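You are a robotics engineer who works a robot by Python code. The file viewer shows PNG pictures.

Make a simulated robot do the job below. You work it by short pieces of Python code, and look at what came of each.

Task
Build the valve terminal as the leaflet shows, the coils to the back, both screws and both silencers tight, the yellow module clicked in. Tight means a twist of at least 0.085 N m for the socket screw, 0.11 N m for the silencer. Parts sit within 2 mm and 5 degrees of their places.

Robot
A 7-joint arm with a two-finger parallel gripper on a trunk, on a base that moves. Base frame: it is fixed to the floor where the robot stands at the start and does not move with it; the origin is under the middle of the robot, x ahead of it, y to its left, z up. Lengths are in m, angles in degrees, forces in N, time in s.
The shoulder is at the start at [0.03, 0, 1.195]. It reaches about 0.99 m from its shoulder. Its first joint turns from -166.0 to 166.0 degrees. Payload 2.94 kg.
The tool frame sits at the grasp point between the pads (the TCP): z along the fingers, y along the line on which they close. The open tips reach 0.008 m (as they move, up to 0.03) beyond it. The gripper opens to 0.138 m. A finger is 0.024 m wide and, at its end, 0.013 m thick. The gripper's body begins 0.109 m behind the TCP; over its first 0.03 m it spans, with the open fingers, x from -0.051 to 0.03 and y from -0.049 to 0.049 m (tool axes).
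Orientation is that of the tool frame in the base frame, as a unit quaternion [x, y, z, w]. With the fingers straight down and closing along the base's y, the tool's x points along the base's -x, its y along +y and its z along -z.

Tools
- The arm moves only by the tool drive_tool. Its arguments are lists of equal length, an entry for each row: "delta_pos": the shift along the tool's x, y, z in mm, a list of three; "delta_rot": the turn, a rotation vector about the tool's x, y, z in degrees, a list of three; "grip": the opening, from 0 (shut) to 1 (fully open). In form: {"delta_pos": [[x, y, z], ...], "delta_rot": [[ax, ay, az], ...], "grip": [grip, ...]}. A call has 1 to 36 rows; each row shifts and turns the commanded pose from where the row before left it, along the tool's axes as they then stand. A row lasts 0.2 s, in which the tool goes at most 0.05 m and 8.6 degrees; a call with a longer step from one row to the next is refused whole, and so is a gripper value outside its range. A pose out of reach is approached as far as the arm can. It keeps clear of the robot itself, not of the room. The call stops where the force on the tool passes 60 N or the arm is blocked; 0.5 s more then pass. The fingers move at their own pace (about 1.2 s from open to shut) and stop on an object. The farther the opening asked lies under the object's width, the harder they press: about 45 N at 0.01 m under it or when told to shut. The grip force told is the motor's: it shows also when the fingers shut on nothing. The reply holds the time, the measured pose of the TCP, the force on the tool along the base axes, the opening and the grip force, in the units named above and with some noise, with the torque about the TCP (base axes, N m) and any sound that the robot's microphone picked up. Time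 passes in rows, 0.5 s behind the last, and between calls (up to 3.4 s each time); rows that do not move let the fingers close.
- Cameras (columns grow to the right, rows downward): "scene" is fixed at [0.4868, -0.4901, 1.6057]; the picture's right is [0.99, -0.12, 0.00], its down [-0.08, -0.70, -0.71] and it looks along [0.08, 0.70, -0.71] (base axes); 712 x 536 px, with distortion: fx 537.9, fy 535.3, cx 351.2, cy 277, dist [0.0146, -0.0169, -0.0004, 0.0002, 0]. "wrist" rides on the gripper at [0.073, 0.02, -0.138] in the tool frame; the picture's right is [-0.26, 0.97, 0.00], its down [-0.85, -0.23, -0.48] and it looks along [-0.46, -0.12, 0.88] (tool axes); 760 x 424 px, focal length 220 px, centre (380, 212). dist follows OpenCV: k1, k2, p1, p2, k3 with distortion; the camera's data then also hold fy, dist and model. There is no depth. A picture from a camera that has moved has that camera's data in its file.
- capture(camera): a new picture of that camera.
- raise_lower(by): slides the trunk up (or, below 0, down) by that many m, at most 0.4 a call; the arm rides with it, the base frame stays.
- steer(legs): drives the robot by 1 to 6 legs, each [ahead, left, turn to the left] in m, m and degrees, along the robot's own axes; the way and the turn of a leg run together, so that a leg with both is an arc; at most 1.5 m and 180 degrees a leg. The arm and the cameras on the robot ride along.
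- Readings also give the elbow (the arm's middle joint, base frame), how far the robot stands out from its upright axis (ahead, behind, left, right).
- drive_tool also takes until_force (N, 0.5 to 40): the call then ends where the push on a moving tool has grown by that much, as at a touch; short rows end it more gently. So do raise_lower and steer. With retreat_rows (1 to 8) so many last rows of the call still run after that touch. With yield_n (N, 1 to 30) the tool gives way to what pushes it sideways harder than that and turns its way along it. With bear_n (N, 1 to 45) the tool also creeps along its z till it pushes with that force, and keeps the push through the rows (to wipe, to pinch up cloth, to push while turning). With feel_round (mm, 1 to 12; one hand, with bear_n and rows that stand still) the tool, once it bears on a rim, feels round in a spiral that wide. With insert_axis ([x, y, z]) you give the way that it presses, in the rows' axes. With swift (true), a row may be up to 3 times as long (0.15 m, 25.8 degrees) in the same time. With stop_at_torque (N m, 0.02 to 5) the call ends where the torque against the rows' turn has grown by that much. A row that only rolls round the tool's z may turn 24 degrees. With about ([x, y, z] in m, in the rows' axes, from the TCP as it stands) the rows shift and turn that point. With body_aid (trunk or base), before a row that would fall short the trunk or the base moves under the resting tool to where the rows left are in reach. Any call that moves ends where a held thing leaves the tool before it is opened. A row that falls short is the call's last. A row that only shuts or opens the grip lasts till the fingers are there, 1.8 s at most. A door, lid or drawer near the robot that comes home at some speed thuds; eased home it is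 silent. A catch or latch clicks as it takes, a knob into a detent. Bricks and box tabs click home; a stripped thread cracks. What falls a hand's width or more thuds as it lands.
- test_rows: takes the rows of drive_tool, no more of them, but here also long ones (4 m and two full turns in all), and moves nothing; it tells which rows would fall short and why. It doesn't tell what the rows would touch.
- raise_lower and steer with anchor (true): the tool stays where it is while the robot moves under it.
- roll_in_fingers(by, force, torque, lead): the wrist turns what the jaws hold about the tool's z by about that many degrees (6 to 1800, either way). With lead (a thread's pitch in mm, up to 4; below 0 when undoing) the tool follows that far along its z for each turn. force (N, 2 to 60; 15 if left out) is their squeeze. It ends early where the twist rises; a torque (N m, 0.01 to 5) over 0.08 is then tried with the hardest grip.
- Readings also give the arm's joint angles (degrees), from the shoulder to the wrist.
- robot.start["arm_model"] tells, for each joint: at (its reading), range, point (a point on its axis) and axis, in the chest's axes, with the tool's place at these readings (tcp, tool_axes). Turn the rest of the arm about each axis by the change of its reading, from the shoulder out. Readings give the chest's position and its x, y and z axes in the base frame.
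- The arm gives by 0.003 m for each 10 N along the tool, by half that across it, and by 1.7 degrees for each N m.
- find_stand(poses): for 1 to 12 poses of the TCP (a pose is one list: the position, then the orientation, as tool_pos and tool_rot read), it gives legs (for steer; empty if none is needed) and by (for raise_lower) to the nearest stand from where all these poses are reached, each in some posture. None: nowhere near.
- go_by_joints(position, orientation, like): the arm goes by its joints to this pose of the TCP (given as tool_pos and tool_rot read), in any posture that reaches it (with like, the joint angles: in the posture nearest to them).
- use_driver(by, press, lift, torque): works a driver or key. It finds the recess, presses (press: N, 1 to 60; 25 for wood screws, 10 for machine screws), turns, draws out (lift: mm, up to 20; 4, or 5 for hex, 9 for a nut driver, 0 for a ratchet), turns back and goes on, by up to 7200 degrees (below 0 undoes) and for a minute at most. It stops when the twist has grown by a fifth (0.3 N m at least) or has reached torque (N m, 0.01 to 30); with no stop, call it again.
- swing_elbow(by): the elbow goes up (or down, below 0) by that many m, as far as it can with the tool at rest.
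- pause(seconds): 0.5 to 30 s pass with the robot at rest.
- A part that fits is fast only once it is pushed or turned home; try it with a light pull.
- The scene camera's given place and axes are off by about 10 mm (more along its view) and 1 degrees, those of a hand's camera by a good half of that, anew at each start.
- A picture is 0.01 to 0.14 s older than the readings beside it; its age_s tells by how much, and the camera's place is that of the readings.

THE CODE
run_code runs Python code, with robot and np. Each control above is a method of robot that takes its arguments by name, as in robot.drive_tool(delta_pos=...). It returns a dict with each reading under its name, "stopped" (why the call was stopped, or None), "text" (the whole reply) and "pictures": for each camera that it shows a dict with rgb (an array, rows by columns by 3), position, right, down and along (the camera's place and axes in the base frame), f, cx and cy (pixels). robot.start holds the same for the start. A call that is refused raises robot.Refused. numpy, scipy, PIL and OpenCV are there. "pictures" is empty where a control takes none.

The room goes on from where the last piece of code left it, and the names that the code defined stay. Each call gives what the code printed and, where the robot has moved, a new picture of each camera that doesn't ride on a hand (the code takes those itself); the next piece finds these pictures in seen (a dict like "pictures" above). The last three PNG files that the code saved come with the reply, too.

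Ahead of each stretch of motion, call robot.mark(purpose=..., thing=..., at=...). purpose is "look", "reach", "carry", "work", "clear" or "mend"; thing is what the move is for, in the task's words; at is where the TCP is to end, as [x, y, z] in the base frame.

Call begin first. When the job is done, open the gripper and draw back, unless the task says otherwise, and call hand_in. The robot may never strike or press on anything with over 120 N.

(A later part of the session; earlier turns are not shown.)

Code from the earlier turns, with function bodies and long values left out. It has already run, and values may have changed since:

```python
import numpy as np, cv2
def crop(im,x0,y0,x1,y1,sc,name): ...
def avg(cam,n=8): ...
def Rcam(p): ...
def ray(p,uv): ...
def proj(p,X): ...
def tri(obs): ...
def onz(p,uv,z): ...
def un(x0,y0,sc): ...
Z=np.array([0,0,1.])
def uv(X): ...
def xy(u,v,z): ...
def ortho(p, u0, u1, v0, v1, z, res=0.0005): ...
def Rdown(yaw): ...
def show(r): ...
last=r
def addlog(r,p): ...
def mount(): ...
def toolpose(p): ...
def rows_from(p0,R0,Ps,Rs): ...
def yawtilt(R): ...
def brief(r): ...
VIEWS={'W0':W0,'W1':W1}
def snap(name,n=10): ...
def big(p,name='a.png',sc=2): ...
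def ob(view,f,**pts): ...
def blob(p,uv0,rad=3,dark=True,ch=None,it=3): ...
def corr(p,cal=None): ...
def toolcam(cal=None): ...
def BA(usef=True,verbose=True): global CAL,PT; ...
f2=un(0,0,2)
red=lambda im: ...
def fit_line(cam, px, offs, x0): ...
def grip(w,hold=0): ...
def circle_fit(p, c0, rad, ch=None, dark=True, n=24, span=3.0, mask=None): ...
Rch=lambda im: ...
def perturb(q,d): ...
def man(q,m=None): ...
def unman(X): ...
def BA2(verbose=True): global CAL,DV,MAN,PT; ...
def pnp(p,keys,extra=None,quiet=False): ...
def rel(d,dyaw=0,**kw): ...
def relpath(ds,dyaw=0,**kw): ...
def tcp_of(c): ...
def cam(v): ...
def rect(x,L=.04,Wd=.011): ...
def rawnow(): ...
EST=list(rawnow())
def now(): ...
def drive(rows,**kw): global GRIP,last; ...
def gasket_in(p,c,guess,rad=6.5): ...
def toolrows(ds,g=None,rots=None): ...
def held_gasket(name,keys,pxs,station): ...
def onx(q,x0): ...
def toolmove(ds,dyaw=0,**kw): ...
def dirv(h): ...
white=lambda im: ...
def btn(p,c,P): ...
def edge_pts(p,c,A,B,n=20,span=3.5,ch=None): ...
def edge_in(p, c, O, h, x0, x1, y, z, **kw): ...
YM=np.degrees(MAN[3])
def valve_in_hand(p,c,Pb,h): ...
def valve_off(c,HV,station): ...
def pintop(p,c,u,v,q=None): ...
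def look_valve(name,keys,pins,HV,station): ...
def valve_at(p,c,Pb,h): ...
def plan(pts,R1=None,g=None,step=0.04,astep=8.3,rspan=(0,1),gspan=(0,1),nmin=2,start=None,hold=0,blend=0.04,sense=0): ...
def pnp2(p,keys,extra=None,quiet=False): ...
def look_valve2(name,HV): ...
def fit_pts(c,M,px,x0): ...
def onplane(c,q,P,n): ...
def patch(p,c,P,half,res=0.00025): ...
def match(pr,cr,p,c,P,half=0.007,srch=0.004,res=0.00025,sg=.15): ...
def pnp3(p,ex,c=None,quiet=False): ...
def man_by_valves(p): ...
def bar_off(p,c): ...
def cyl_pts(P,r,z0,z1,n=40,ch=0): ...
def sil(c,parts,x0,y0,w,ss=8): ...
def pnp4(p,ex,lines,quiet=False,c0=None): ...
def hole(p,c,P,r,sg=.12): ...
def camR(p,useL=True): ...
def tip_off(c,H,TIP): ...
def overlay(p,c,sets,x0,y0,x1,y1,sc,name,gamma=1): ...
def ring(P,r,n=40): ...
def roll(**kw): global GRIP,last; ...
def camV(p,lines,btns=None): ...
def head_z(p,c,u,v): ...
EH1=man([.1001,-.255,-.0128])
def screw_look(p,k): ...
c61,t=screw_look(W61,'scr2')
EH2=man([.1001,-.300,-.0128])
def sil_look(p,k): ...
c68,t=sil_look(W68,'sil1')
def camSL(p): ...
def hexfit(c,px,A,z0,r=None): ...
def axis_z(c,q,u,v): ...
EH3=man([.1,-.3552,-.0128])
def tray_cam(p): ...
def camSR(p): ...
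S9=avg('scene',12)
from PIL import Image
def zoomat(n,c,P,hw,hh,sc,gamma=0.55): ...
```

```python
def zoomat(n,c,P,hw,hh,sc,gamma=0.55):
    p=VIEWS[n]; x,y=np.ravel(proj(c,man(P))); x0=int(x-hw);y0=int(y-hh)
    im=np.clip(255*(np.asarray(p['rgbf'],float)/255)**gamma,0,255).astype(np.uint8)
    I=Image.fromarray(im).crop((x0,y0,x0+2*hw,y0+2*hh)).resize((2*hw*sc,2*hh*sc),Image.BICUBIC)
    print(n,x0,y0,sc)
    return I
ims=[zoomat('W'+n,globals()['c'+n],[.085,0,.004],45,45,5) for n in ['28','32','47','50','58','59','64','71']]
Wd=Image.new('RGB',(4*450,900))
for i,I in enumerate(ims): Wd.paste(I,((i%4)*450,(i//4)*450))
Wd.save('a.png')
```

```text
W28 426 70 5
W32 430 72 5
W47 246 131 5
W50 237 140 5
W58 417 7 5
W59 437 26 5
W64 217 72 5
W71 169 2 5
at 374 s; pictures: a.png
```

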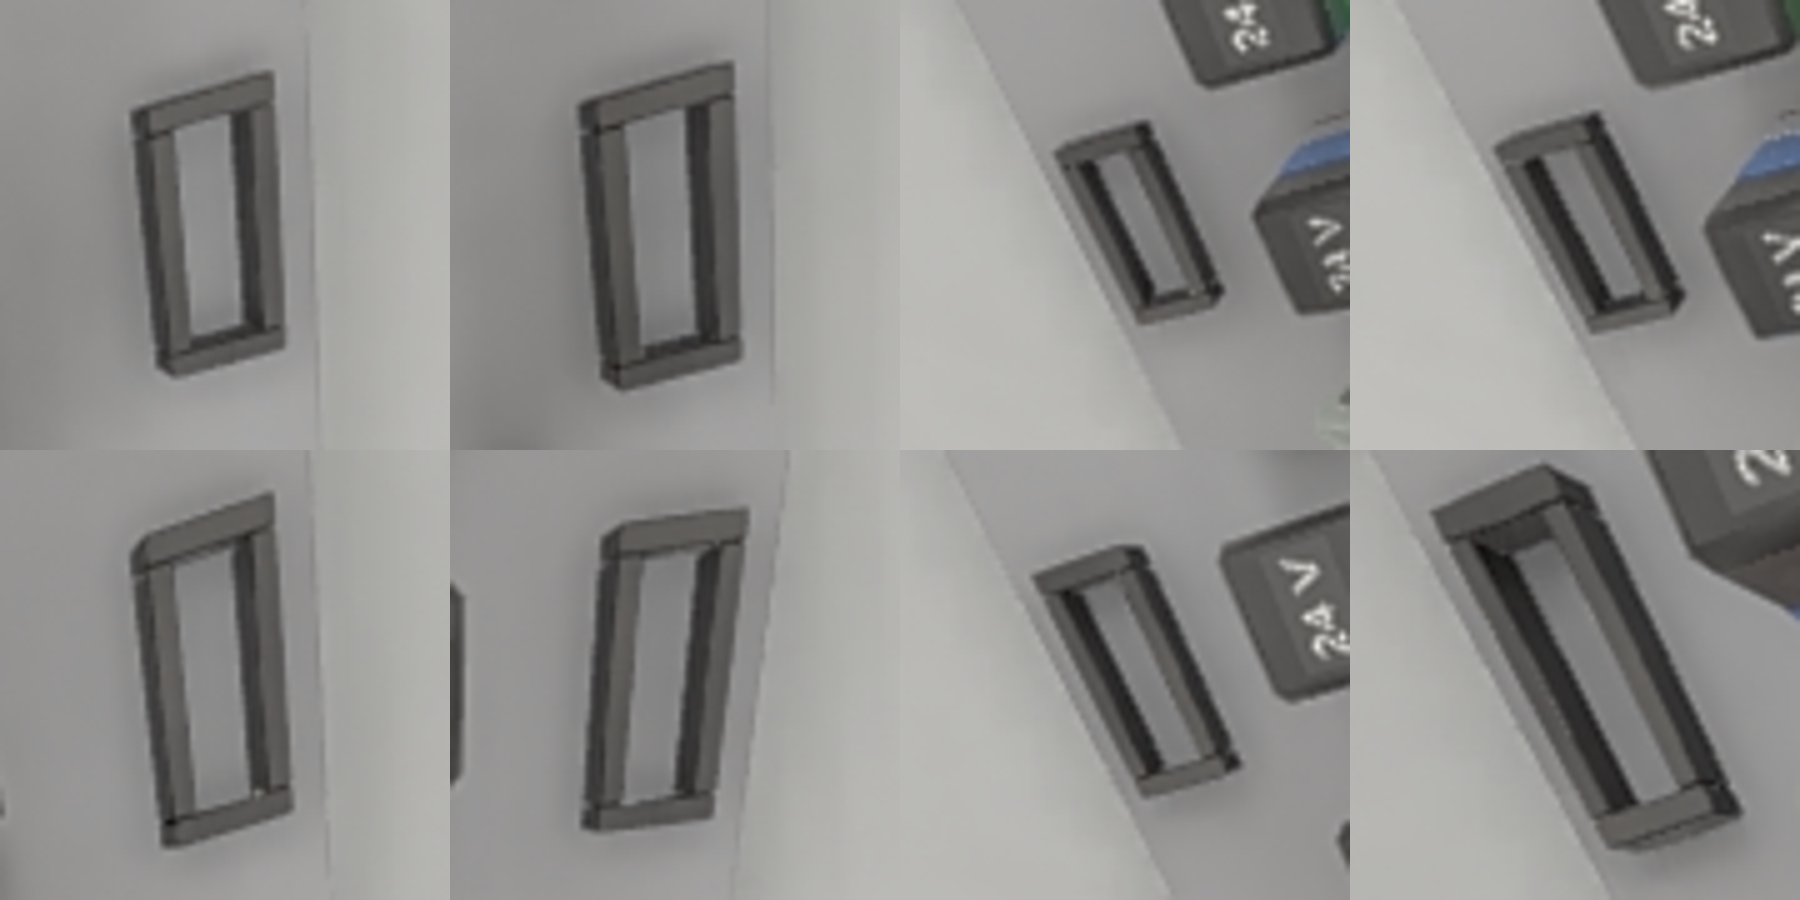

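```python
import cv2
from scipy.optimize import least_squares
from scipy.ndimage import gaussian_filter
def sd_poly(P,X):
    # signed distance (neg inside) to convex polygon (max of half planes)
    H=cv2.convexHull(P.astype(np.float32),returnPoints=False).ravel(); Q=P[H]
    c=Q.mean(0); d=np.full(len(X),-1e9)
    for i in range(len(Q)):
        a=Q[i];b=Q[(i+1)%len(Q)]; t=b-a; L=np.linalg.norm(t)
        if L<1e-6: continue
        n=np.array([t[1],-t[0]])/L
        if n@(c-a)>0:n=-n
        d=np.maximum(d,(X-a)@n)
    return d
from scipy.special import erf
def rectp(cu,cv,a,b,z,yaw=0):
    cs,sn=np.cos(np.radians(yaw)),np.sin(np.radians(yaw))
    return np.array([man(np.array([cu+cs*i*a-sn*j*b,cv+sn*i*a+cs*j*b,z])/1000) for i,j in((1,1),(1,-1),(-1,-1),(-1,1))])
def sockmask(c,q,X,s=0.8):
    cu,cv,a,b,ai,bi,h=q
    O=np.vstack([proj(c,rectp(cu,cv,a,b,0)),proj(c,rectp(cu,cv,a,b,h))])
    do=sd_poly(O,X)
    di=np.maximum(sd_poly(proj(c,rectp(cu,cv,ai,bi,0)),X),sd_poly(proj(c,rectp(cu,cv,ai,bi,h)),X))
    return 0.5*(1-erf(do/s/1.414))-0.5*(1-erf(di/s/1.414))
q0=np.array([85,0,10,22,6,18,8.])
D=[]
for n in ['28','32','47','50','58','59','64','71']:
    c=globals()['c'+n]; g=np.asarray(VIEWS['W'+n]['rgbf'],float).mean(2)
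    O=np.vstack([proj(c,rectp(85,0,10,22,0)),proj(c,rectp(85,0,10,22,8))])
    x0,y0=np.floor(O.min(0)-6).astype(int);x1,y1=np.ceil(O.max(0)+6).astype(int); y0=max(y0,0)
    xx,yy=np.meshgrid(np.arange(x0,x1),np.arange(y0,y1)); X=np.c_[xx.ravel(),yy.ravel()].astype(float)
    k=sd_poly(O,X)<4; X=X[k]; I=g[X[:,1].astype(int),X[:,0].astype(int)]
    bg=np.median(I[sd_poly(O,X)>2.5]); 
    D.append((n,c,X,I,bg))
    print(n,bg,np.percentile(I,[5,25,40]))
```

```text
28 104.01666641235352 [17.8    38.3333 45.1933]
32 94.16666412353516 [15.6333 34.     41.8533]
47 94.26666768391928 [10.5    34.05   51.9333]
50 97.9000015258789 [ 9.6667 36.0083 45.7667]
58 97.10000101725261 [19.7    38.4667 45.7067]
59 95.36666870117188 [15.9333 36.7333 42.58  ]
64 100.86666870117188 [ 9.9333 35.0083 47.5667]
71 93.8000005086263 [10.31   30.7333 40.08  ]
at 374 s; pictures: none, as the robot has not moved
```

```python
def comps(c,q,X,s=0.7,d=(0,0)):
    cu,cv,a,b,ai,bi,h=q; cu=cu+d[0]; cv=cv+d[1]
    F=lambda d:0.5*(1-erf(d/s/1.414))
    T=proj(c,rectp(cu,cv,a,b,h)); O=np.vstack([proj(c,rectp(cu,cv,a,b,0)),T])
    dTi=sd_poly(proj(c,rectp(cu,cv,ai,bi,h)),X); dBi=sd_poly(proj(c,rectp(cu,cv,ai,bi,0)),X)
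    mo=F(sd_poly(O,X)); mt=F(sd_poly(T,X)); mti=F(dTi); mf=F(np.maximum(dTi,dBi))
    Xc=(X-X.mean(0))/30
    return np.c_[1-mo,(1-mo)*Xc[:,0],(1-mo)*Xc[:,1],mo-mt,mt-mti,mti-mf,mf]
def res1(q,Dk,d=(0,0)):
    n,c,X,I,bg=Dk; A=comps(c,q,X,d=d); w=np.linalg.lstsq(A,I,rcond=None)[0]; return A@w-I
def resall(x):
    return np.concatenate([res1(x[:7],Dk,x[7+2*i:9+2*i]) for i,Dk in enumerate(D)]+[x[7:]*10])
r=least_squares(resall,np.r_[q0,np.zeros(2*len(D))],diff_step=None,x_scale=1.0)
print(np.round(r.x[:7],2),np.sqrt(np.mean(r.fun**2)))
for i,Dk in enumerate(D): print(Dk[0],np.round(r.x[:2]+r.x[7+2*i:9+2*i],2))
SOCK=r.x[:7].copy()
```

```text
[82.21  0.19  9.24 20.27  5.58 16.45  8.34] 7.756572015749659
28 [82.24  0.08]
32 [82.26 -0.06]
47 [82.56  0.21]
50 [82.33  0.15]
58 [82.18  0.31]
59 [81.92  0.29]
64 [82.08  0.38]
71 [82.11  0.15]
at 374 s; pictures: none, as the robot has not moved
```

```python
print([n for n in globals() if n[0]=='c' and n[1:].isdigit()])
cS=corr(S9)
u_=un(465,455,14)
a61=un(45,0,8); a68=un(185,0,12)
c45_=globals().get('c45',corr(VIEWS['W45']))
def T(obs):
    r=tri(obs); 
    X=r[0] if isinstance(r,tuple) else r
    print(np.round(unman(X)*1000,1), r[1:] if isinstance(r,tuple) else '')
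    return X
print('right cap'); T([(cS,u_(542,447)),(c61,a61(195,97))])
print('left cap'); T([(cS,u_(420,265)),(c45_,f2(994,36))])
print('top-flat corner back left'); T([(c61,a61(703,80)),(c68,a68(885,28))])
print('side top corner back left'); T([(c61,a61(790,155)),(c68,a68(945,130))])
print('side top corner back right'); T([(c61,a61(355,330)),(c68,a68(345,365))])
print('side bottom back right'); T([(c61,a61(845,418)),(c68,a68(720,503))])
print('side bottom back left'); T([(c61,a61(1198,287)),(c68,a68(1205,318))])
print('top-flat back right'); T([(c61,a61(258,268)),(c68,a68(255,290))])
```

```text
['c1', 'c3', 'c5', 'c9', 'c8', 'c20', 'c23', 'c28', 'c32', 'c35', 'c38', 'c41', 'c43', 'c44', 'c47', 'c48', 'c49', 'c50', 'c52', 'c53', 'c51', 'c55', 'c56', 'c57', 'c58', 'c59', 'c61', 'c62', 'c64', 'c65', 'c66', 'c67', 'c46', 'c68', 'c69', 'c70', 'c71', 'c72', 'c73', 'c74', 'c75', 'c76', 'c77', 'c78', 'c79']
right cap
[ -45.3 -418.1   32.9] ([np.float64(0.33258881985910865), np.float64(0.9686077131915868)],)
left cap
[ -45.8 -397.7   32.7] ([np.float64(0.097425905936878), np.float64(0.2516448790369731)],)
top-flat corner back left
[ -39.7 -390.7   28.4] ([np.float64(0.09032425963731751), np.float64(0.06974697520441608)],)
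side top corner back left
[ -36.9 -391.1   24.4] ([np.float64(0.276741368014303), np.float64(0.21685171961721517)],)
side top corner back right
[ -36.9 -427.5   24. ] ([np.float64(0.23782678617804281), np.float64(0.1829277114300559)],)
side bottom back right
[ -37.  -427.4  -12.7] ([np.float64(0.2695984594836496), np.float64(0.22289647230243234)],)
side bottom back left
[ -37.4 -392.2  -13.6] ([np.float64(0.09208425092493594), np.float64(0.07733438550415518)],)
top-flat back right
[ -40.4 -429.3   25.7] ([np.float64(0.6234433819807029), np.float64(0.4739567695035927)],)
at 374 s; pictures: none, as the robot has not moved
```

```python
print([np.round(unman(e)*1000,1) for e in (EH1,EH2,EH3)])
print(np.round(unman(EST[0])*1000,1), yawtilt(EST[1]), last.get('joints', None), [k for k in last.keys()])
EST[1]=Rdown(17.5+yawtilt(EST[1])[0])
p0=EST[0].copy()
MODH=man([-.0455,-.4085,.076])
rows=plan([p0+Z*0.052, MODH+Z*0.02, MODH],Rdown(YM+90),g=0.034,step=0.035,rspan=(0.15,0.9),gspan=(0.2,0.7),blend=0.022)
print(len(rows['grip']) if isinstance(rows,dict) else len(rows))
print(rows)
print(robot.test_rows(**rows)['text'])
```

```text
[array([ 100.1, -255. ,  -12.8]), array([ 100.1, -300. ,  -12.8]), array([ 100. , -355.2,  -12.8])]
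[  -0.8 -128.4   45.9] [32.3937 -0.1026 -0.6556] None ['stopped', 'text', 'clock', 'tool_pos', 'tool_rot', 'wrist_force', 'mean force', 'moment', 'opening', 'gripper_force', 'joint angles', 'elbow', 'trunk travel left (down, up)', 'robot x, y, heading', 'stands out', 'chest position', 'chest axes', 'fingers rolled', 'strokes', 'pictures']
13
{'delta_pos': [[0.0, 0.0, -6.452005467973754], [0.0, 0.0, -19.35601640392104], [9.669437827348789, -10.808488854531312, -25.302136834161715], [22.10036615149876, -23.429098459438755, -0.5788906152489615], [24.902327571324502, -20.507008279802733, 0.2147501011112718], [27.27625627525033, -17.224086352091753, 0.21475010111138287], [29.219989836052527, -13.6695099048369, 0.21475010111138282], [30.702872113498906, -9.899340939657352, 0.21475010111127185], [31.7015154129169, -5.973041736171277, 0.21475010111138287], [32.20016935079358, -1.9525370259380368, 0.2147501011112718], [32.137215790374164, 2.095258092039243, 1.0629043042283959], [11.00351223439698, 1.7542933823590403, 12.773657590549604], [0.0, 0.0, 6.452005037839936]], 'delta_rot': [[0.0, 0.0, 0.0], [0.0, 0.0, 0.0], [0.0, 0.0, -1.5120568183742678], [0.0, 0.0, -7.200270563686961], [0.0, 0.0, -7.200270563686969], [0.0, 0.0, -7.200270563686975], [0.0, 0.0, -7.200270563686961], [0.0, 0.0, -7.20027056368698], [0.0, 0.0, -7.200270563686975], [0.0, 0.0, -7.200270563686981], [0.0, 0.0, -5.328200217128319], [0.0, 0.0, 0.0], [0.0, 0.0, 0.0]], 'grip': [0.1917211328976035, 0.1917211328976035, 0.1917211328976035, 0.1988024280292131, 0.2092160973404037, 0.21962976665159428, 0.23004343596278487, 0.24045710527397546, 0.24691358024691362, 0.24691358024691362, 0.24691358024691362, 0.24691358024691362, 0.24691358024691362]}
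every row is in reach
at 374 s; pictures: scene
```

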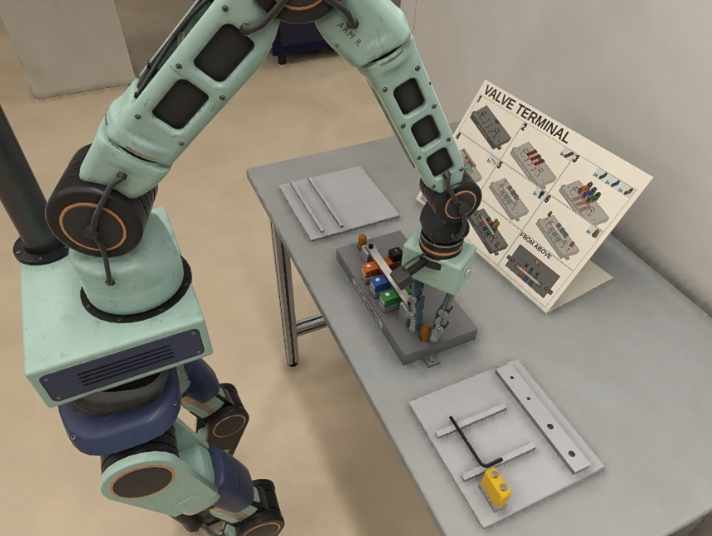

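```python
robot.mark(purpose='reach',thing='yellow module',at=[float(x) for x in man([-.0455,-.4085,.031])])
drive(rows)
p=snap('W81'); big(p,'a.png')
print(np.round(unman(now()[0])*1000,1))
```

```text
t 376.6 uvz [ 0.6333 -0.3957  0.9291] read [ 0.6355 -0.3974  0.928 ] yaw/tilt [89.27 -0.12 -0.52] F [-0.4 -0.6 -1. ] M [-0.03  0.03  0.  ] open 0.0332 gf 0.0 stop None ["joints allow a turn about the tool's z of: [350.0, -70.0]"]
[ -47.  -408.    78.2]
at 377 s; pictures: scene, a.png
```

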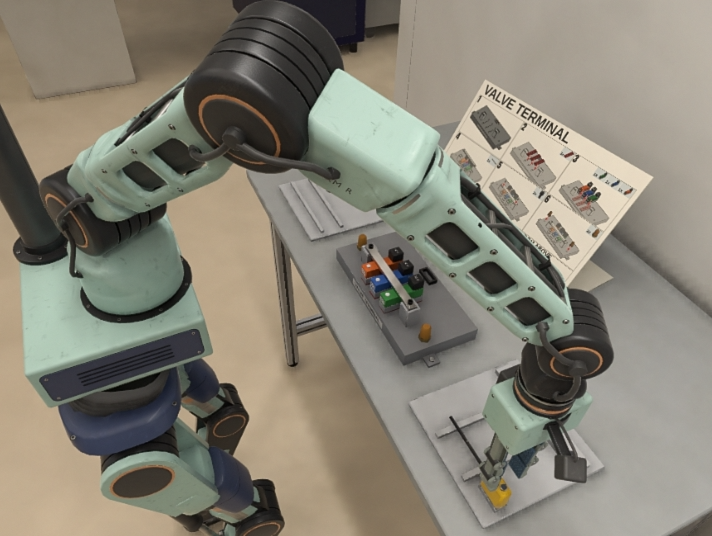

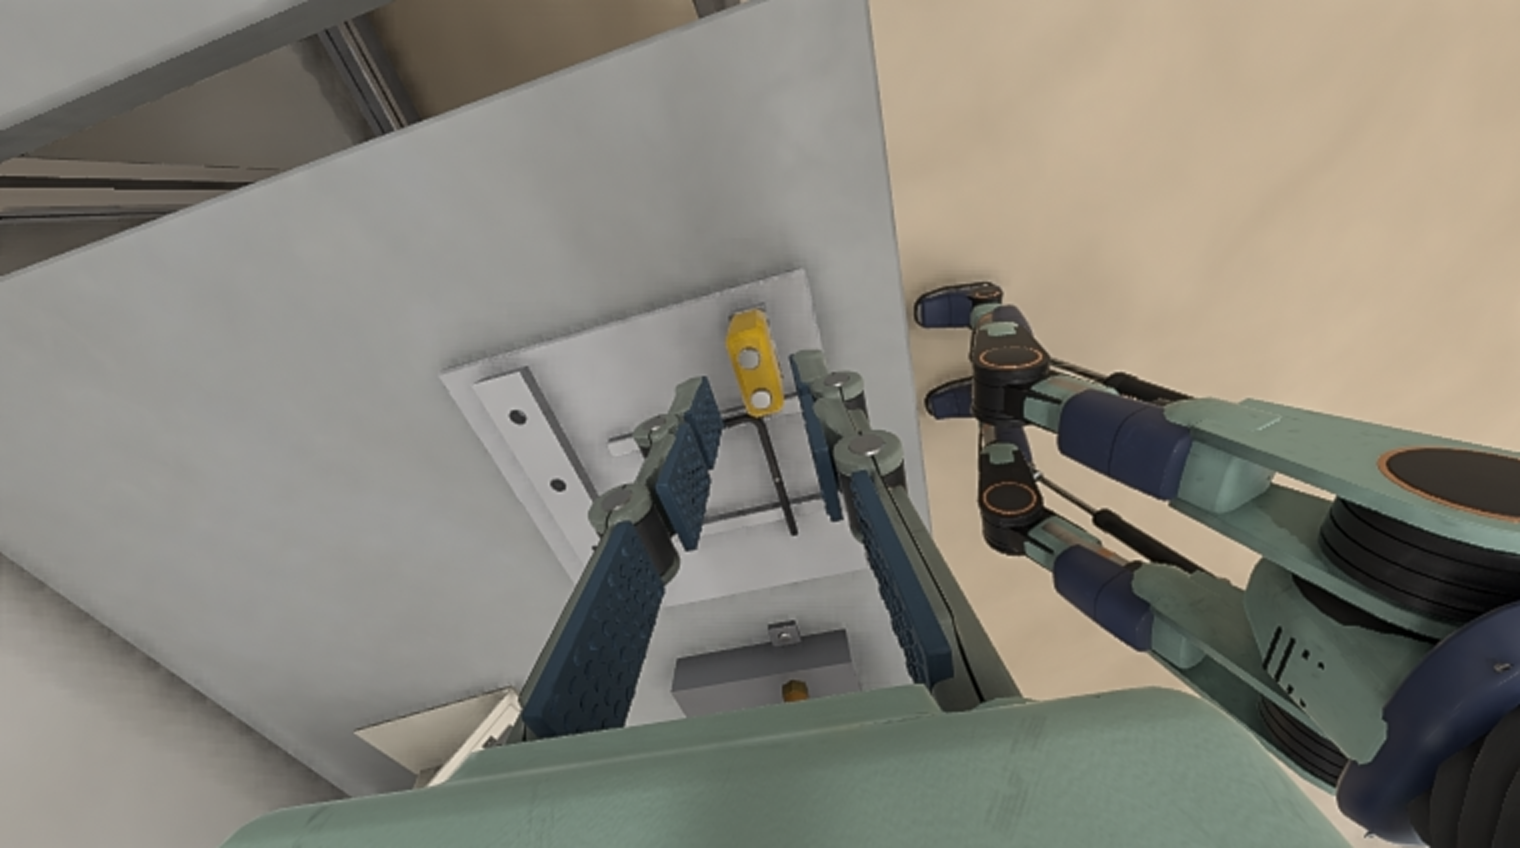

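```python
p=VIEWS['W81']
crop(p['rgb'],345,145,410,215,14,'a.png')
c=corr(p)
print('tcp',tcp_of(c) if not isinstance(tcp_of(c),tuple) else [np.round(np.asarray(t),4) for t in tcp_of(c)])
for nm,uvp,z in (('EH4',f2(517,416),-.0128),('EH3',f2(558,485),-.0128)):
    b=blob(p,uvp,rad=6); print(nm,b,np.round(unman(onz(c,b[:2] if len(np.ravel(b))>2 else b,man([0,0,z])[2]))*1000,1))
for nm,uvp in (('capR',f2(749,358)),('capL',f2(761,399))):
    print(nm,np.round(unman(onz(c,uvp,man([0,0,.0328])[2]))*1000,1))
print('EH4' in globals() and np.round(unman(EH4)*1000,1))
print(toolcam())
```

```text
Traceback (most recent call last):
  File "code104", line 4, in <module>
    print('tcp',tcp_of(c) if not isinstance(tcp_of(c),tuple) else [np.round(np.asarray(t),4) for t in tcp_of(c)])
                                                                   ~~~~~~~~^^^^^^^^^^^^^^^^^
TypeError: Argument 'other' has incorrect type (expected scipy.spatial.transform._rotation.Rotation, got float)
at 377 s; pictures: a.png
```

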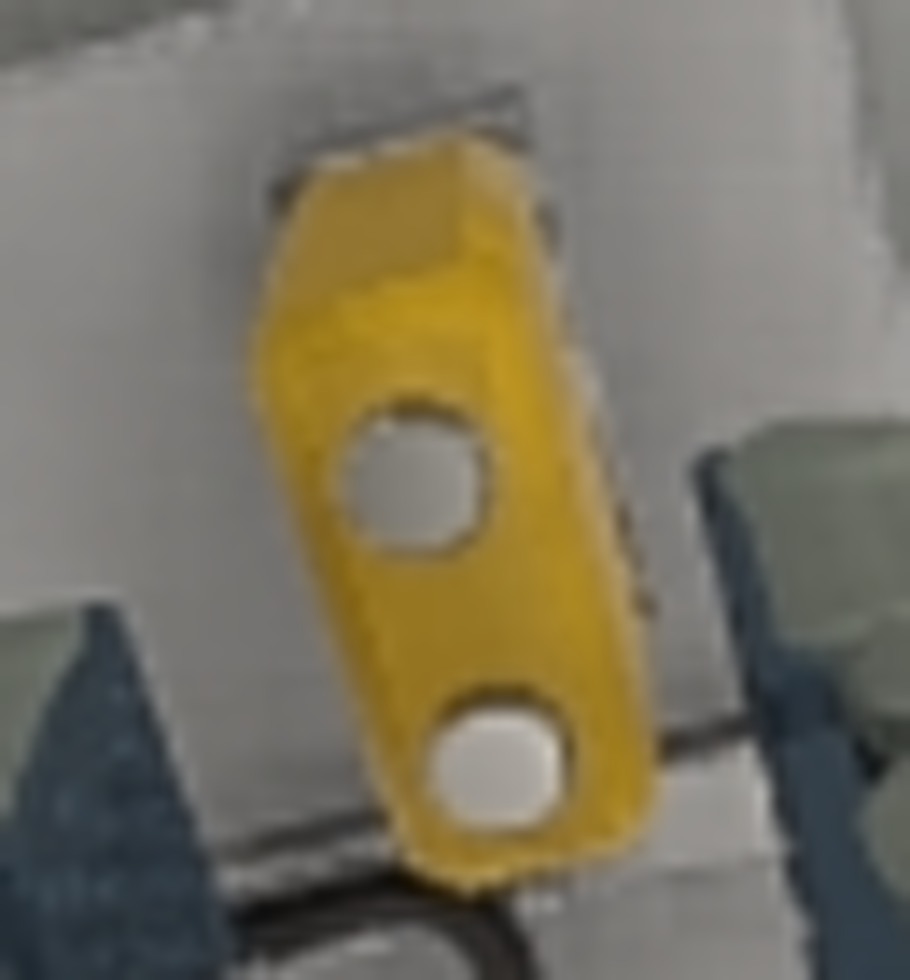

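```python
t,R=tcp_of(c); print(np.round(unman(t)*1000,1),yawtilt(R))
a=un(345,145,14)
print(a(415,487),a(497,767))
for nm,uvp,z in (('EH4',f2(517,416),-.0128),('EH3',f2(558,485),-.0128)):
    b=np.ravel(blob(p,uvp,rad=6)); print(nm,b,np.round(unman(onz(c,b[:2],man([0,0,z])[2]))*1000,1))
for z in (.030,.0328,.035):
  A_=unman(onz(c,a(413,487),man([0,0,z])[2]))*1000;B_=unman(onz(c,a(497,767),man([0,0,z])[2]))*1000
  print(z,np.round(A_,1),np.round(B_,1),np.round((A_+B_)/2,1),np.linalg.norm(A_-B_),np.degrees(np.arctan2(-(B_-A_)[0],(B_-A_)[1])))
print('EH4' in globals() and np.round(unman(EH4)*1000,1))
for nm,uvp in (('corner far',f2(441,374)),('corner near',f2(804,269))):
    print(nm,np.round(unman(onz(c,uvp,man([0,0,-.021])[2]))*1000,1))
T([(c,a(413,487)),(c61,a61(195,97)),(cS,u_(542,447))]);T([(c,a(497,767)),(c45_,f2(994,36)),(cS,u_(420,265))])
```

```text
[ -47.  -408.    78.2] [89.2739 -0.1154 -0.5201]
[374.1786 179.3214] [380.0357 199.3214]
EH4 [258.381  208.2267] [  98.7 -404.5  -12.8]
EH3 [278.6803 242.1568] [  98.6 -354.6  -12.8]
0.03 [ -46.2 -416.8   30. ] [ -46.2 -396.7   30. ] [ -46.2 -406.7   30. ] 20.123743935814296 -0.0731261525702144
0.0328 [ -46.6 -417.7   32.8] [ -46.5 -397.9   32.8] [ -46.6 -407.8   32.8] 19.820014957671322 -0.07312615257041612
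0.035 [ -46.8 -418.4   35. ] [ -46.8 -398.8   35. ] [ -46.8 -408.6   35. ] 19.581370760559103 -0.0731261525703469
False
corner far [ 132.8 -438.2  -21. ]
corner near [ -80.9 -439.   -21. ]
[ -45.7 -418.    33. ] ([np.float64(1.0055529176172615), np.float64(2.4879328733673107), np.float64(0.10648390555211369)],)
[ -46.1 -397.7   32.6] ([np.float64(0.486800632784388), np.float64(0.44526080290715486), np.float64(0.2661735015493764)],)
at 377 s; pictures: none, as the robot has not moved
```

```python
drive(rel([0.4,0.6,-47],0.35,step=0.018))
p=snap('W82'); c=corr(p); t,R=tcp_of(c); print(np.round(unman(t)*1000,1),yawtilt(R))
crop(p['rgb'],335,150,425,250,10,'a.png')
```

```text
t 377.8 uvz [ 0.6348 -0.3956  0.8823] read [ 0.6361 -0.3975  0.8809] yaw/tilt [89.82 -0.2  -0.43] F [ 0.  -0.2  0.1] M [-0.02  0.05 -0.04] open 0.0332 gf 0.0 stop None ["joints allow a turn about the tool's z of: [350.0, -70.0]"]
[ -45.5 -407.8   31.4] [89.8177 -0.1994 -0.4251]
at 378 s; pictures: scene, a.png
```

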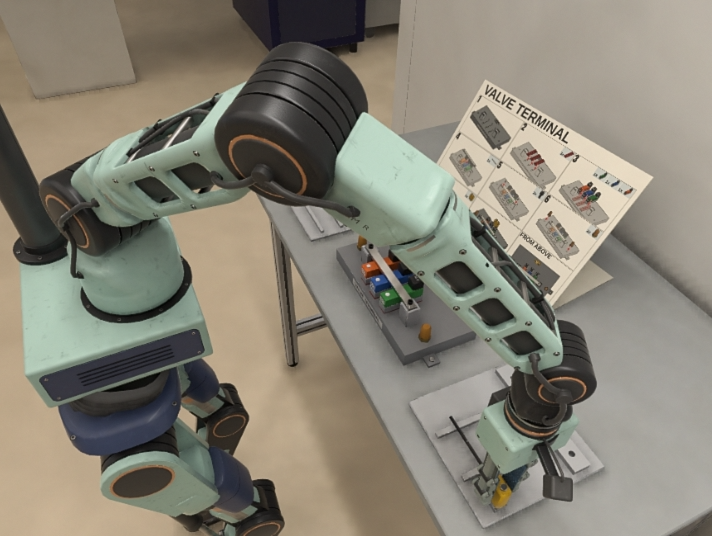

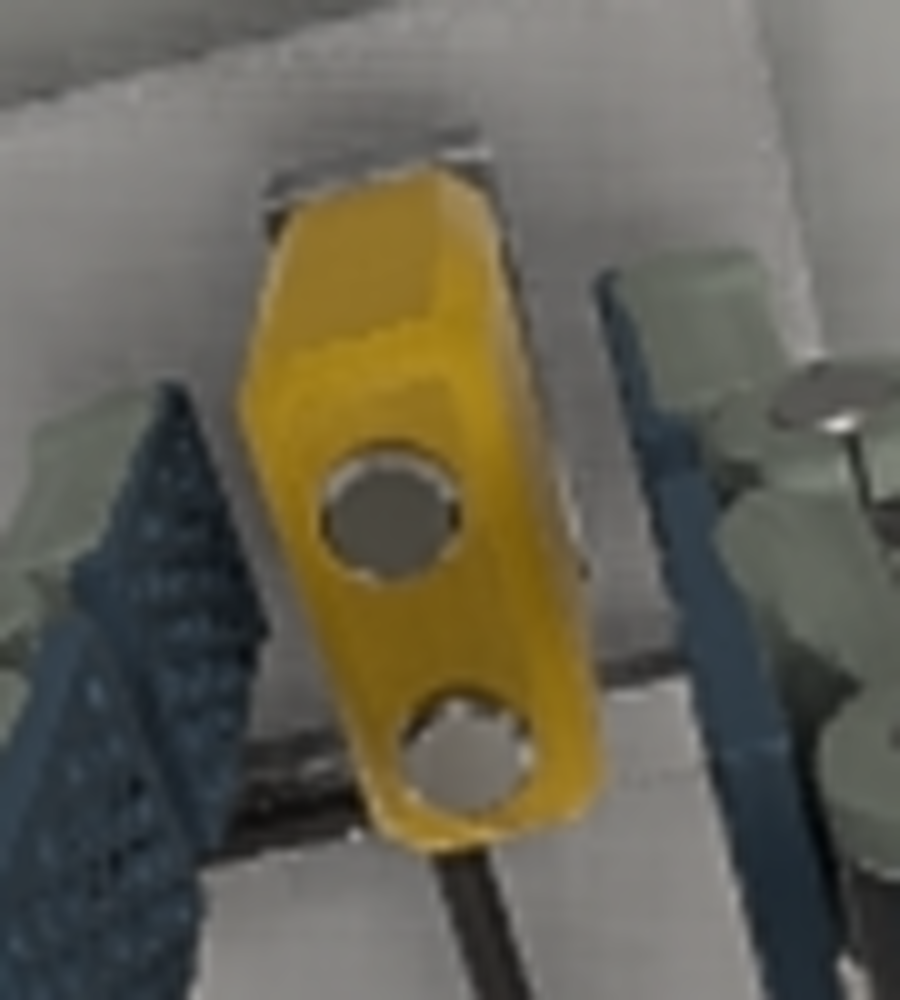

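```python
a=un(335,150,10)
c82=c
for z in (.030,.0328,.035):
  A_=unman(onz(c,a(390,522),man([0,0,z])[2]))*1000;B_=unman(onz(c,a(467,763),man([0,0,z])[2]))*1000
  print(z,np.round(A_,1),np.round(B_,1),np.round((A_+B_)/2,1),np.linalg.norm(A_-B_),np.degrees(np.arctan2(-(B_-A_)[0],(B_-A_)[1])))
A_=unman(onz(c,a(390,522),man([0,0,.0328])[2]))*1000;B_=unman(onz(c,a(467,763),man([0,0,.0328])[2]))*1000
off=(A_+B_)/2-unman(t)*1000; print(off)
if abs(off[0])<1.5 and abs(off[1])<2.5:
    grip(0.008)
    p=snap('W83'); crop(p['rgb'],335,150,425,250,10,'a.png')
    S10=avg('scene',8); crop(S10['rgb'],465,445,535,520,12,'b.png')
```

```text
0.03 [ -45.4 -416.3   30. ] [ -45.6 -396.    30. ] [ -45.5 -406.2   30. ] 20.362230534167256 0.5837854024353438
0.0328 [ -45.8 -417.6   32.8] [ -46.  -397.6   32.8] [ -45.9 -407.6   32.8] 19.950942946579353 0.5837854024355511
0.035 [ -46.2 -418.6   35. ] [ -46.4 -398.9   35. ] [ -46.3 -408.7   35. ] 19.627788413474388 0.5837854024355685
[-0.4645  0.2038  1.4323]
t 378.8 uvz [ 0.6348 -0.3956  0.8826] read [ 0.6358 -0.3974  0.8829] yaw/tilt [89.79 -0.13 -0.46] F [-0.   0.3  0.7] M [-0.02  0.01 -0.01] open 0.0179 gf 40.1 stop None ['mean force: [-0.1, 0.13, 0.34]', "joints allow a turn about the tool's z of: [350.0, -70.0]"]
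at 379 s; pictures: scene, a.png, b.png
```

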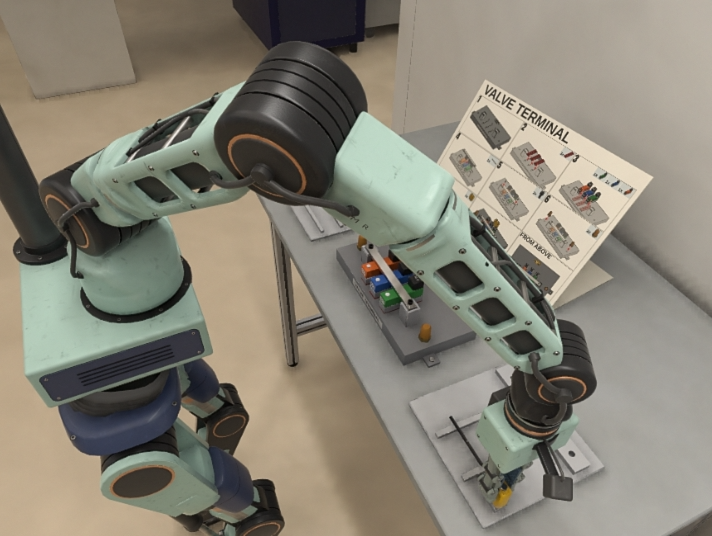

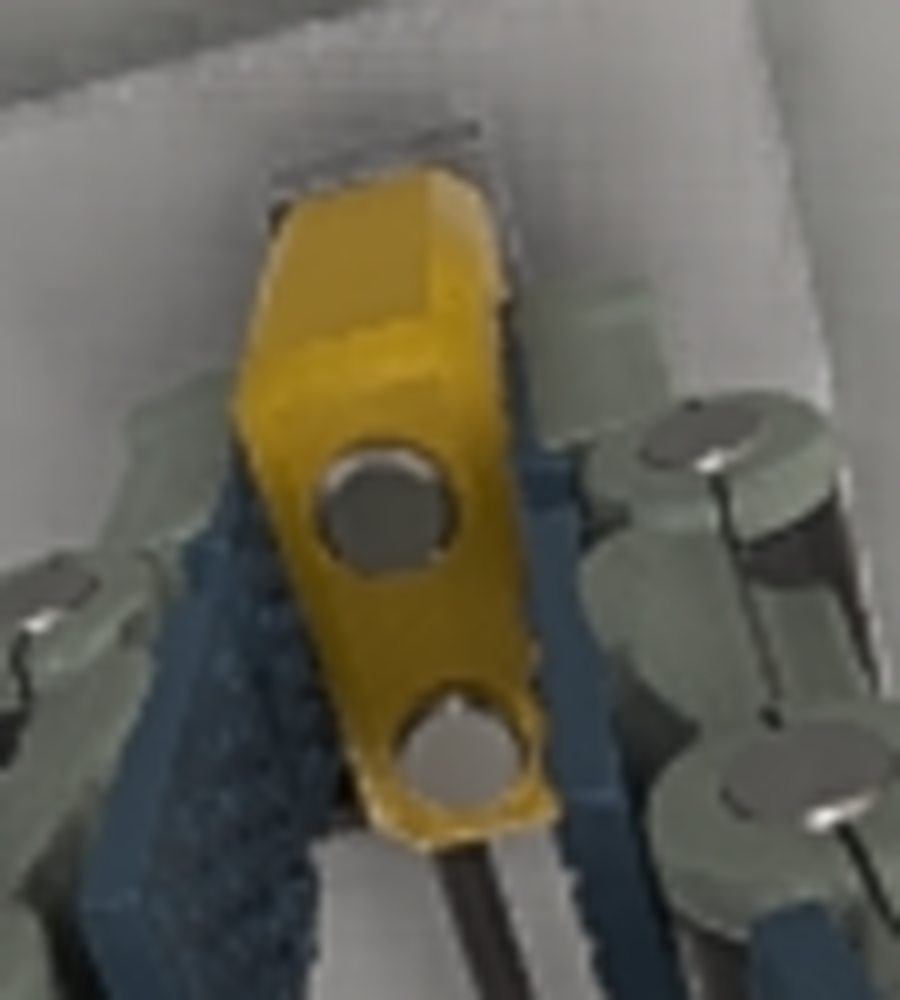

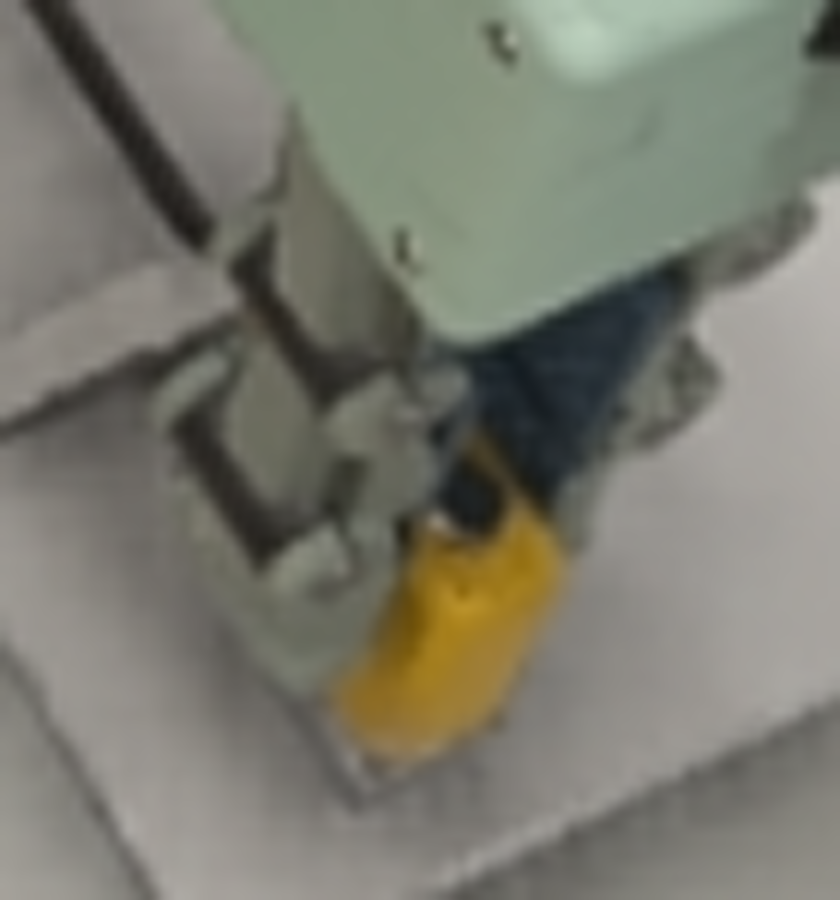

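```python
c83=corr(VIEWS['W83']); RG=tcp_of(c83)[1]; print(yawtilt(RG), np.round(unman(tcp_of(c83)[0])*1000,1))
robot.mark(purpose='carry',thing='yellow module',at=[float(x) for x in man([.0822,0,.0525])])
p0=EST[0].copy()
rows=plan([p0+Z*0.07, man([.0822,-.150,.103]), man([.0822,-.001,.095]), man([.0822,-.001,.069])],None,step=0.035,blend=0.03)
print(len(rows['grip']), np.round(rows['delta_pos'],1), set(rows['grip']))
tr=robot.test_rows(**rows)['text']; print(tr)
if 'every row' in tr:
    drive(rows)
    p=snap('W84'); big(p,'a.png'); print(np.round(unman(now()[0])*1000,1))
```

```text
[89.7851 -0.1313 -0.4641] [ -45.6 -407.8   31.6]
18 [[  0.    0.   -6.6]
 [  0.1   0.  -19.8]
 [ -3.8  -1.9 -32.2]
 [-26.  -13.  -11.8]
 [-29.5 -14.8  -0.4]
 [-29.5 -14.8  -0.4]
 [-29.5 -14.8  -0.4]
 [-29.5 -14.8  -0.4]
 [-29.5 -14.8  -0.4]
 [-29.5 -14.8  -0.4]
 [-29.5 -14.6  -0.3]
 [-31.5  -9.3   0.4]
 [-32.8  -1.6   1.4]
 [-32.9  -0.1   1.6]
 [-32.9  -0.1   1.6]
 [-32.4  -0.1   4.9]
 [ -7.6  -0.1  16.5]
 [ -0.   -0.    6.6]] {0.05809731299927379}
every row is in reach
t 382.8 uvz [0.7643 0.0109 0.9195] read [0.7662 0.0092 0.9189] yaw/tilt [89.84 -0.07 -0.53] F [-0.7 -0.1 -0.2] M [-0.01  0.01  0.01] open 0.0179 gf 39.2 stop None ["joints allow a turn about the tool's z of: [310.0, -130.0]"]
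[81.8 -0.8 68.8]
at 383 s; pictures: scene, a.png
```

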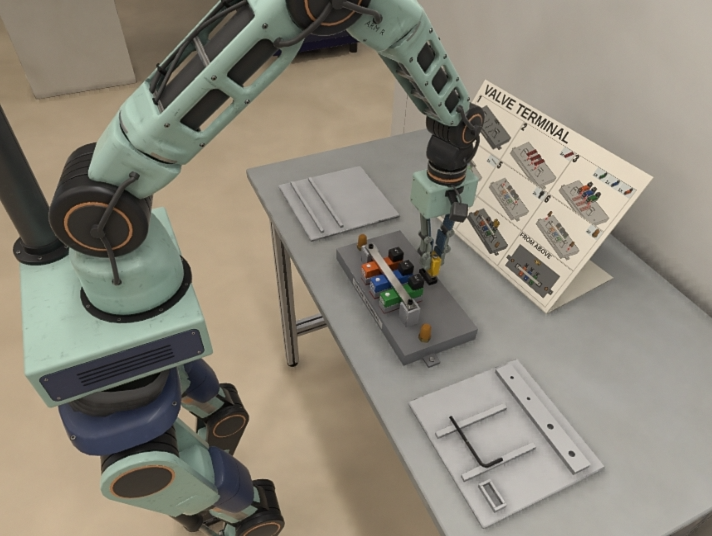

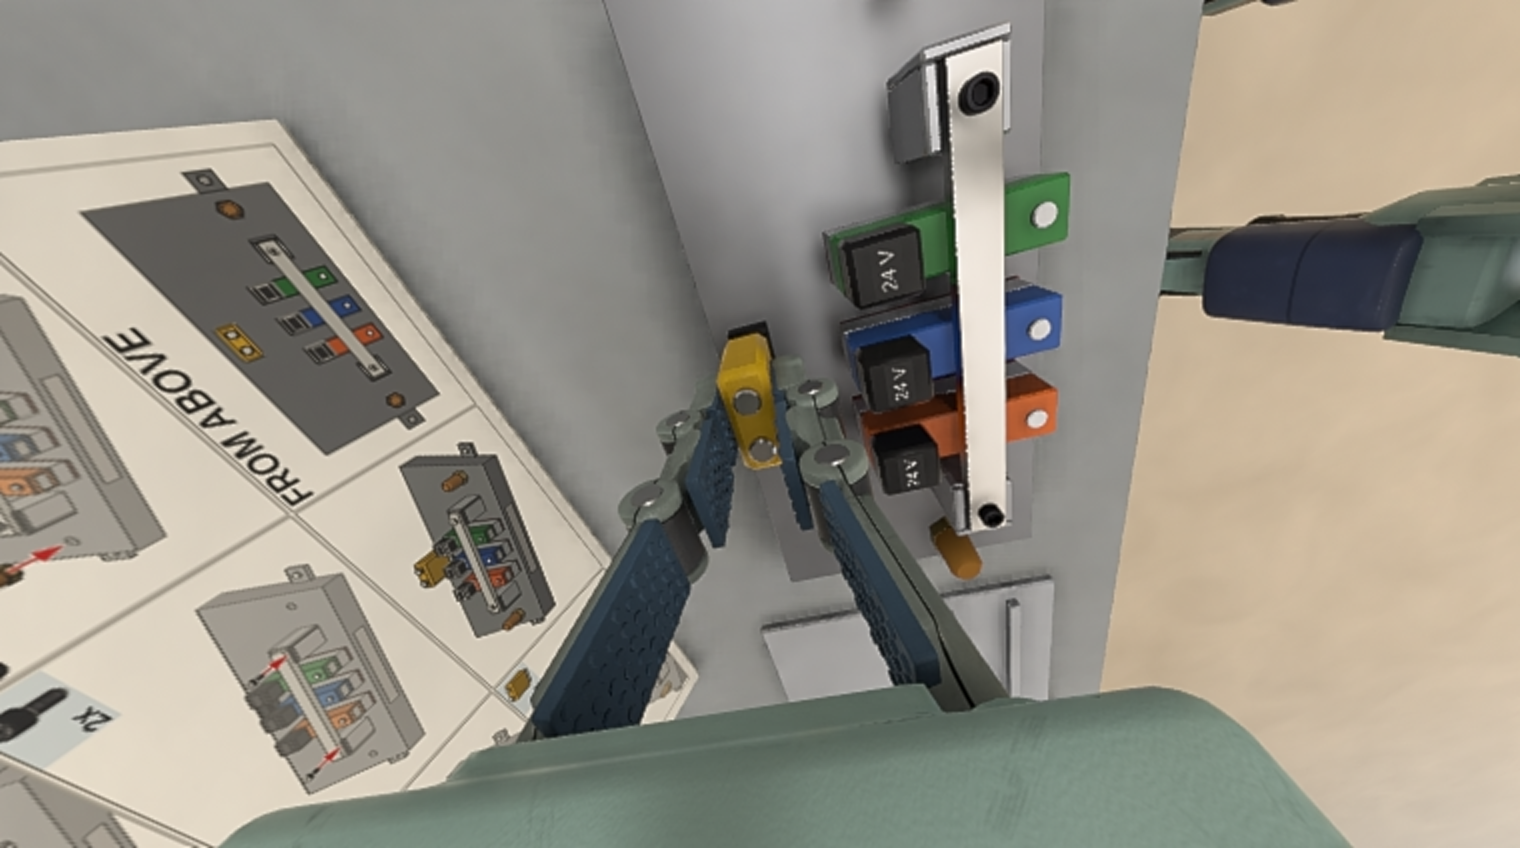

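```python
p=VIEWS['W84']
lines=[([.0997,-.11,0],[.0997,-.03,0]),([.0997,.085,0],[.0997,.14,0]),([-.0495,-.11,0],[-.0495,-.06,0]),([-.0495,.10,0],[-.0495,.14,0]),([.095,.1498,0],[.078,.1498,0]),([.04,.1498,0],[.015,.1498,0]),([-.025,.1498,0],[-.045,.1498,0])]
c84=camV(p,lines)
if isinstance(c84,tuple): c84=c84[0]
t,R=tcp_of(c84); print(np.round(unman(t)*1000,2),yawtilt(R))
# module plug centre in tool frame, from the grasp
t83,R83=tcp_of(c83)
a=un(335,150,10)
A_=onz(c83,a(386,516),man([0,0,.0328])[2]);B_=onz(c83,a(461,760),man([0,0,.0328])[2])
print('caps',np.round(unman(A_)*1000,1),np.round(unman(B_)*1000,1),np.linalg.norm(A_-B_))
Mc=(A_+B_)/2; Mb=Mc-Z*0.0538
PLUG=R83.inv().apply(Mb-t83); print('plug in tool',PLUG*1000)
print('plug now',np.round(unman(t+R.apply(PLUG))*1000,2))
S11=avg('scene',12); crop(S11['rgb'],410,240,455,295,18,'b.png'); crop(S11['rgb'],470,472,515,520,18,'c.png')
overlay(p,c84,[rectp(82.2,.2,9.24,20.27,0),rectp(82.2,.2,9.24,20.27,8.3)],345,150,405,240,12,'a.png',gamma=0.6)
```

```text
pnp d [ 1.11 -0.31 -0.18] [-0.13 -0.04 -0.01] res [0.28 0.13 0.54] lines [-0.09, 0.19, 0.0, -0.36, 0.11, 0.06, 0.0]
[82.61 -1.17 68.26] [89.8248 -0.0303 -0.6563]
caps [ -45.7 -418.    32.8] [ -45.7 -397.8   32.8] 0.020131232556455967
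plug in tool [-0.3415  0.0572 52.64  ]
plug now [82.53 -1.43 15.61]
Traceback (most recent call last):
  File "code109", line 15, in <module>
    overlay(p,c84,[rectp(82.2,.2,9.24,20.27,0),rectp(82.2,.2,9.24,20.27,8.3)],345,150,405,240,12,'a.png',gamma=0.6)
    ~~~~~~~^^^^^^^^^^^^^^^^^^^^^^^^^^^^^^^^^^^^^^^^^^^^^^^^^^^^^^^^^^^^^^^^^^^^^^^^^^^^^^^^^^^^^^^^^^^^^^^^^^^^^^^^
  File "code63", line 34, in overlay
    for pts,col in sets:
        ^^^^^^^
ValueError: too many values to unpack (expected 2)
at 383 s; pictures: b.png, c.png
```

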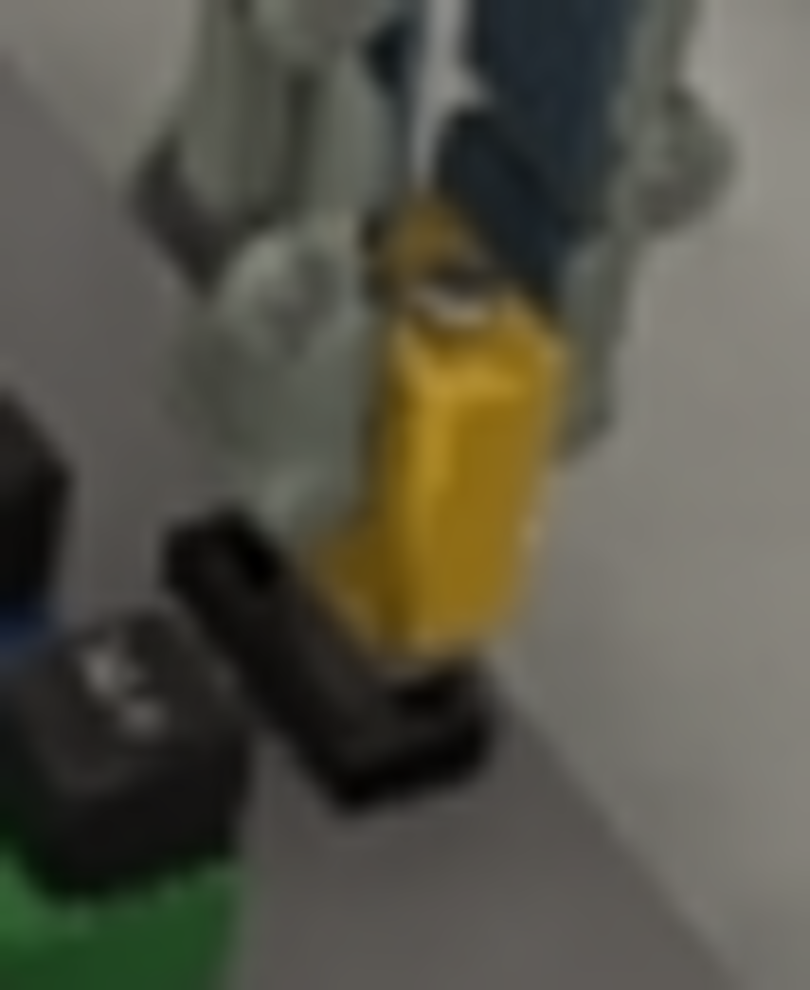

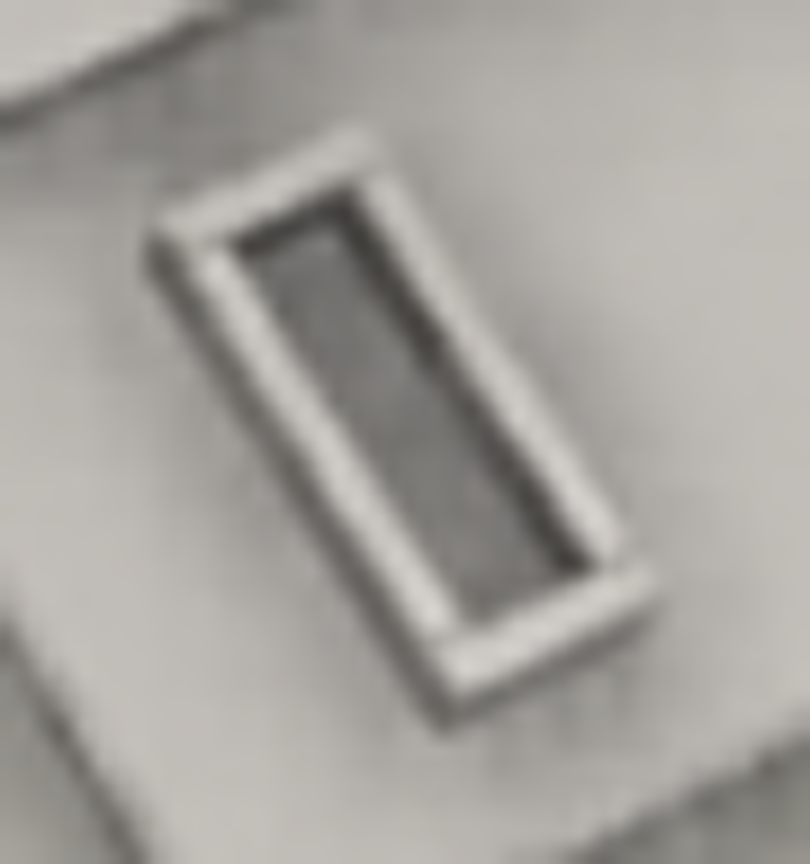

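```python
def dense(P,n=12):
    return np.vstack([np.linspace(P[i],P[(i+1)%4],n,endpoint=False) for i in range(4)])
overlay(p,c84,[(dense(rectp(82.2,.2,9.24,20.27,0)),(255,0,0)),(dense(rectp(82.2,.2,9.24,20.27,8.3)),(0,255,0))],345,150,405,240,12,'a.png',gamma=0.6)
crop(p['rgb'],335,150,425,250,10,'b.png')
rows=relpath([[-0.25,1.5,-4.5],[-0.25,1.5,-19]],0,step=0.003,blend=0.001)
print(np.round(rows['delta_pos'],2), np.sum(rows['delta_pos'],0))
```

```text
[[-0.19  0.03  0.55]
 [-0.56  0.09  1.65]
 [-0.76  0.12  2.8 ]
 [-0.04 -0.    2.91]
 [-0.02 -0.    2.91]
 [-0.02 -0.    2.91]
 [-0.02 -0.    2.91]
 [-0.01 -0.    1.75]
 [-0.   -0.    0.58]] [-1.6243  0.2153 18.9902]
at 383 s; pictures: a.png, b.png
```

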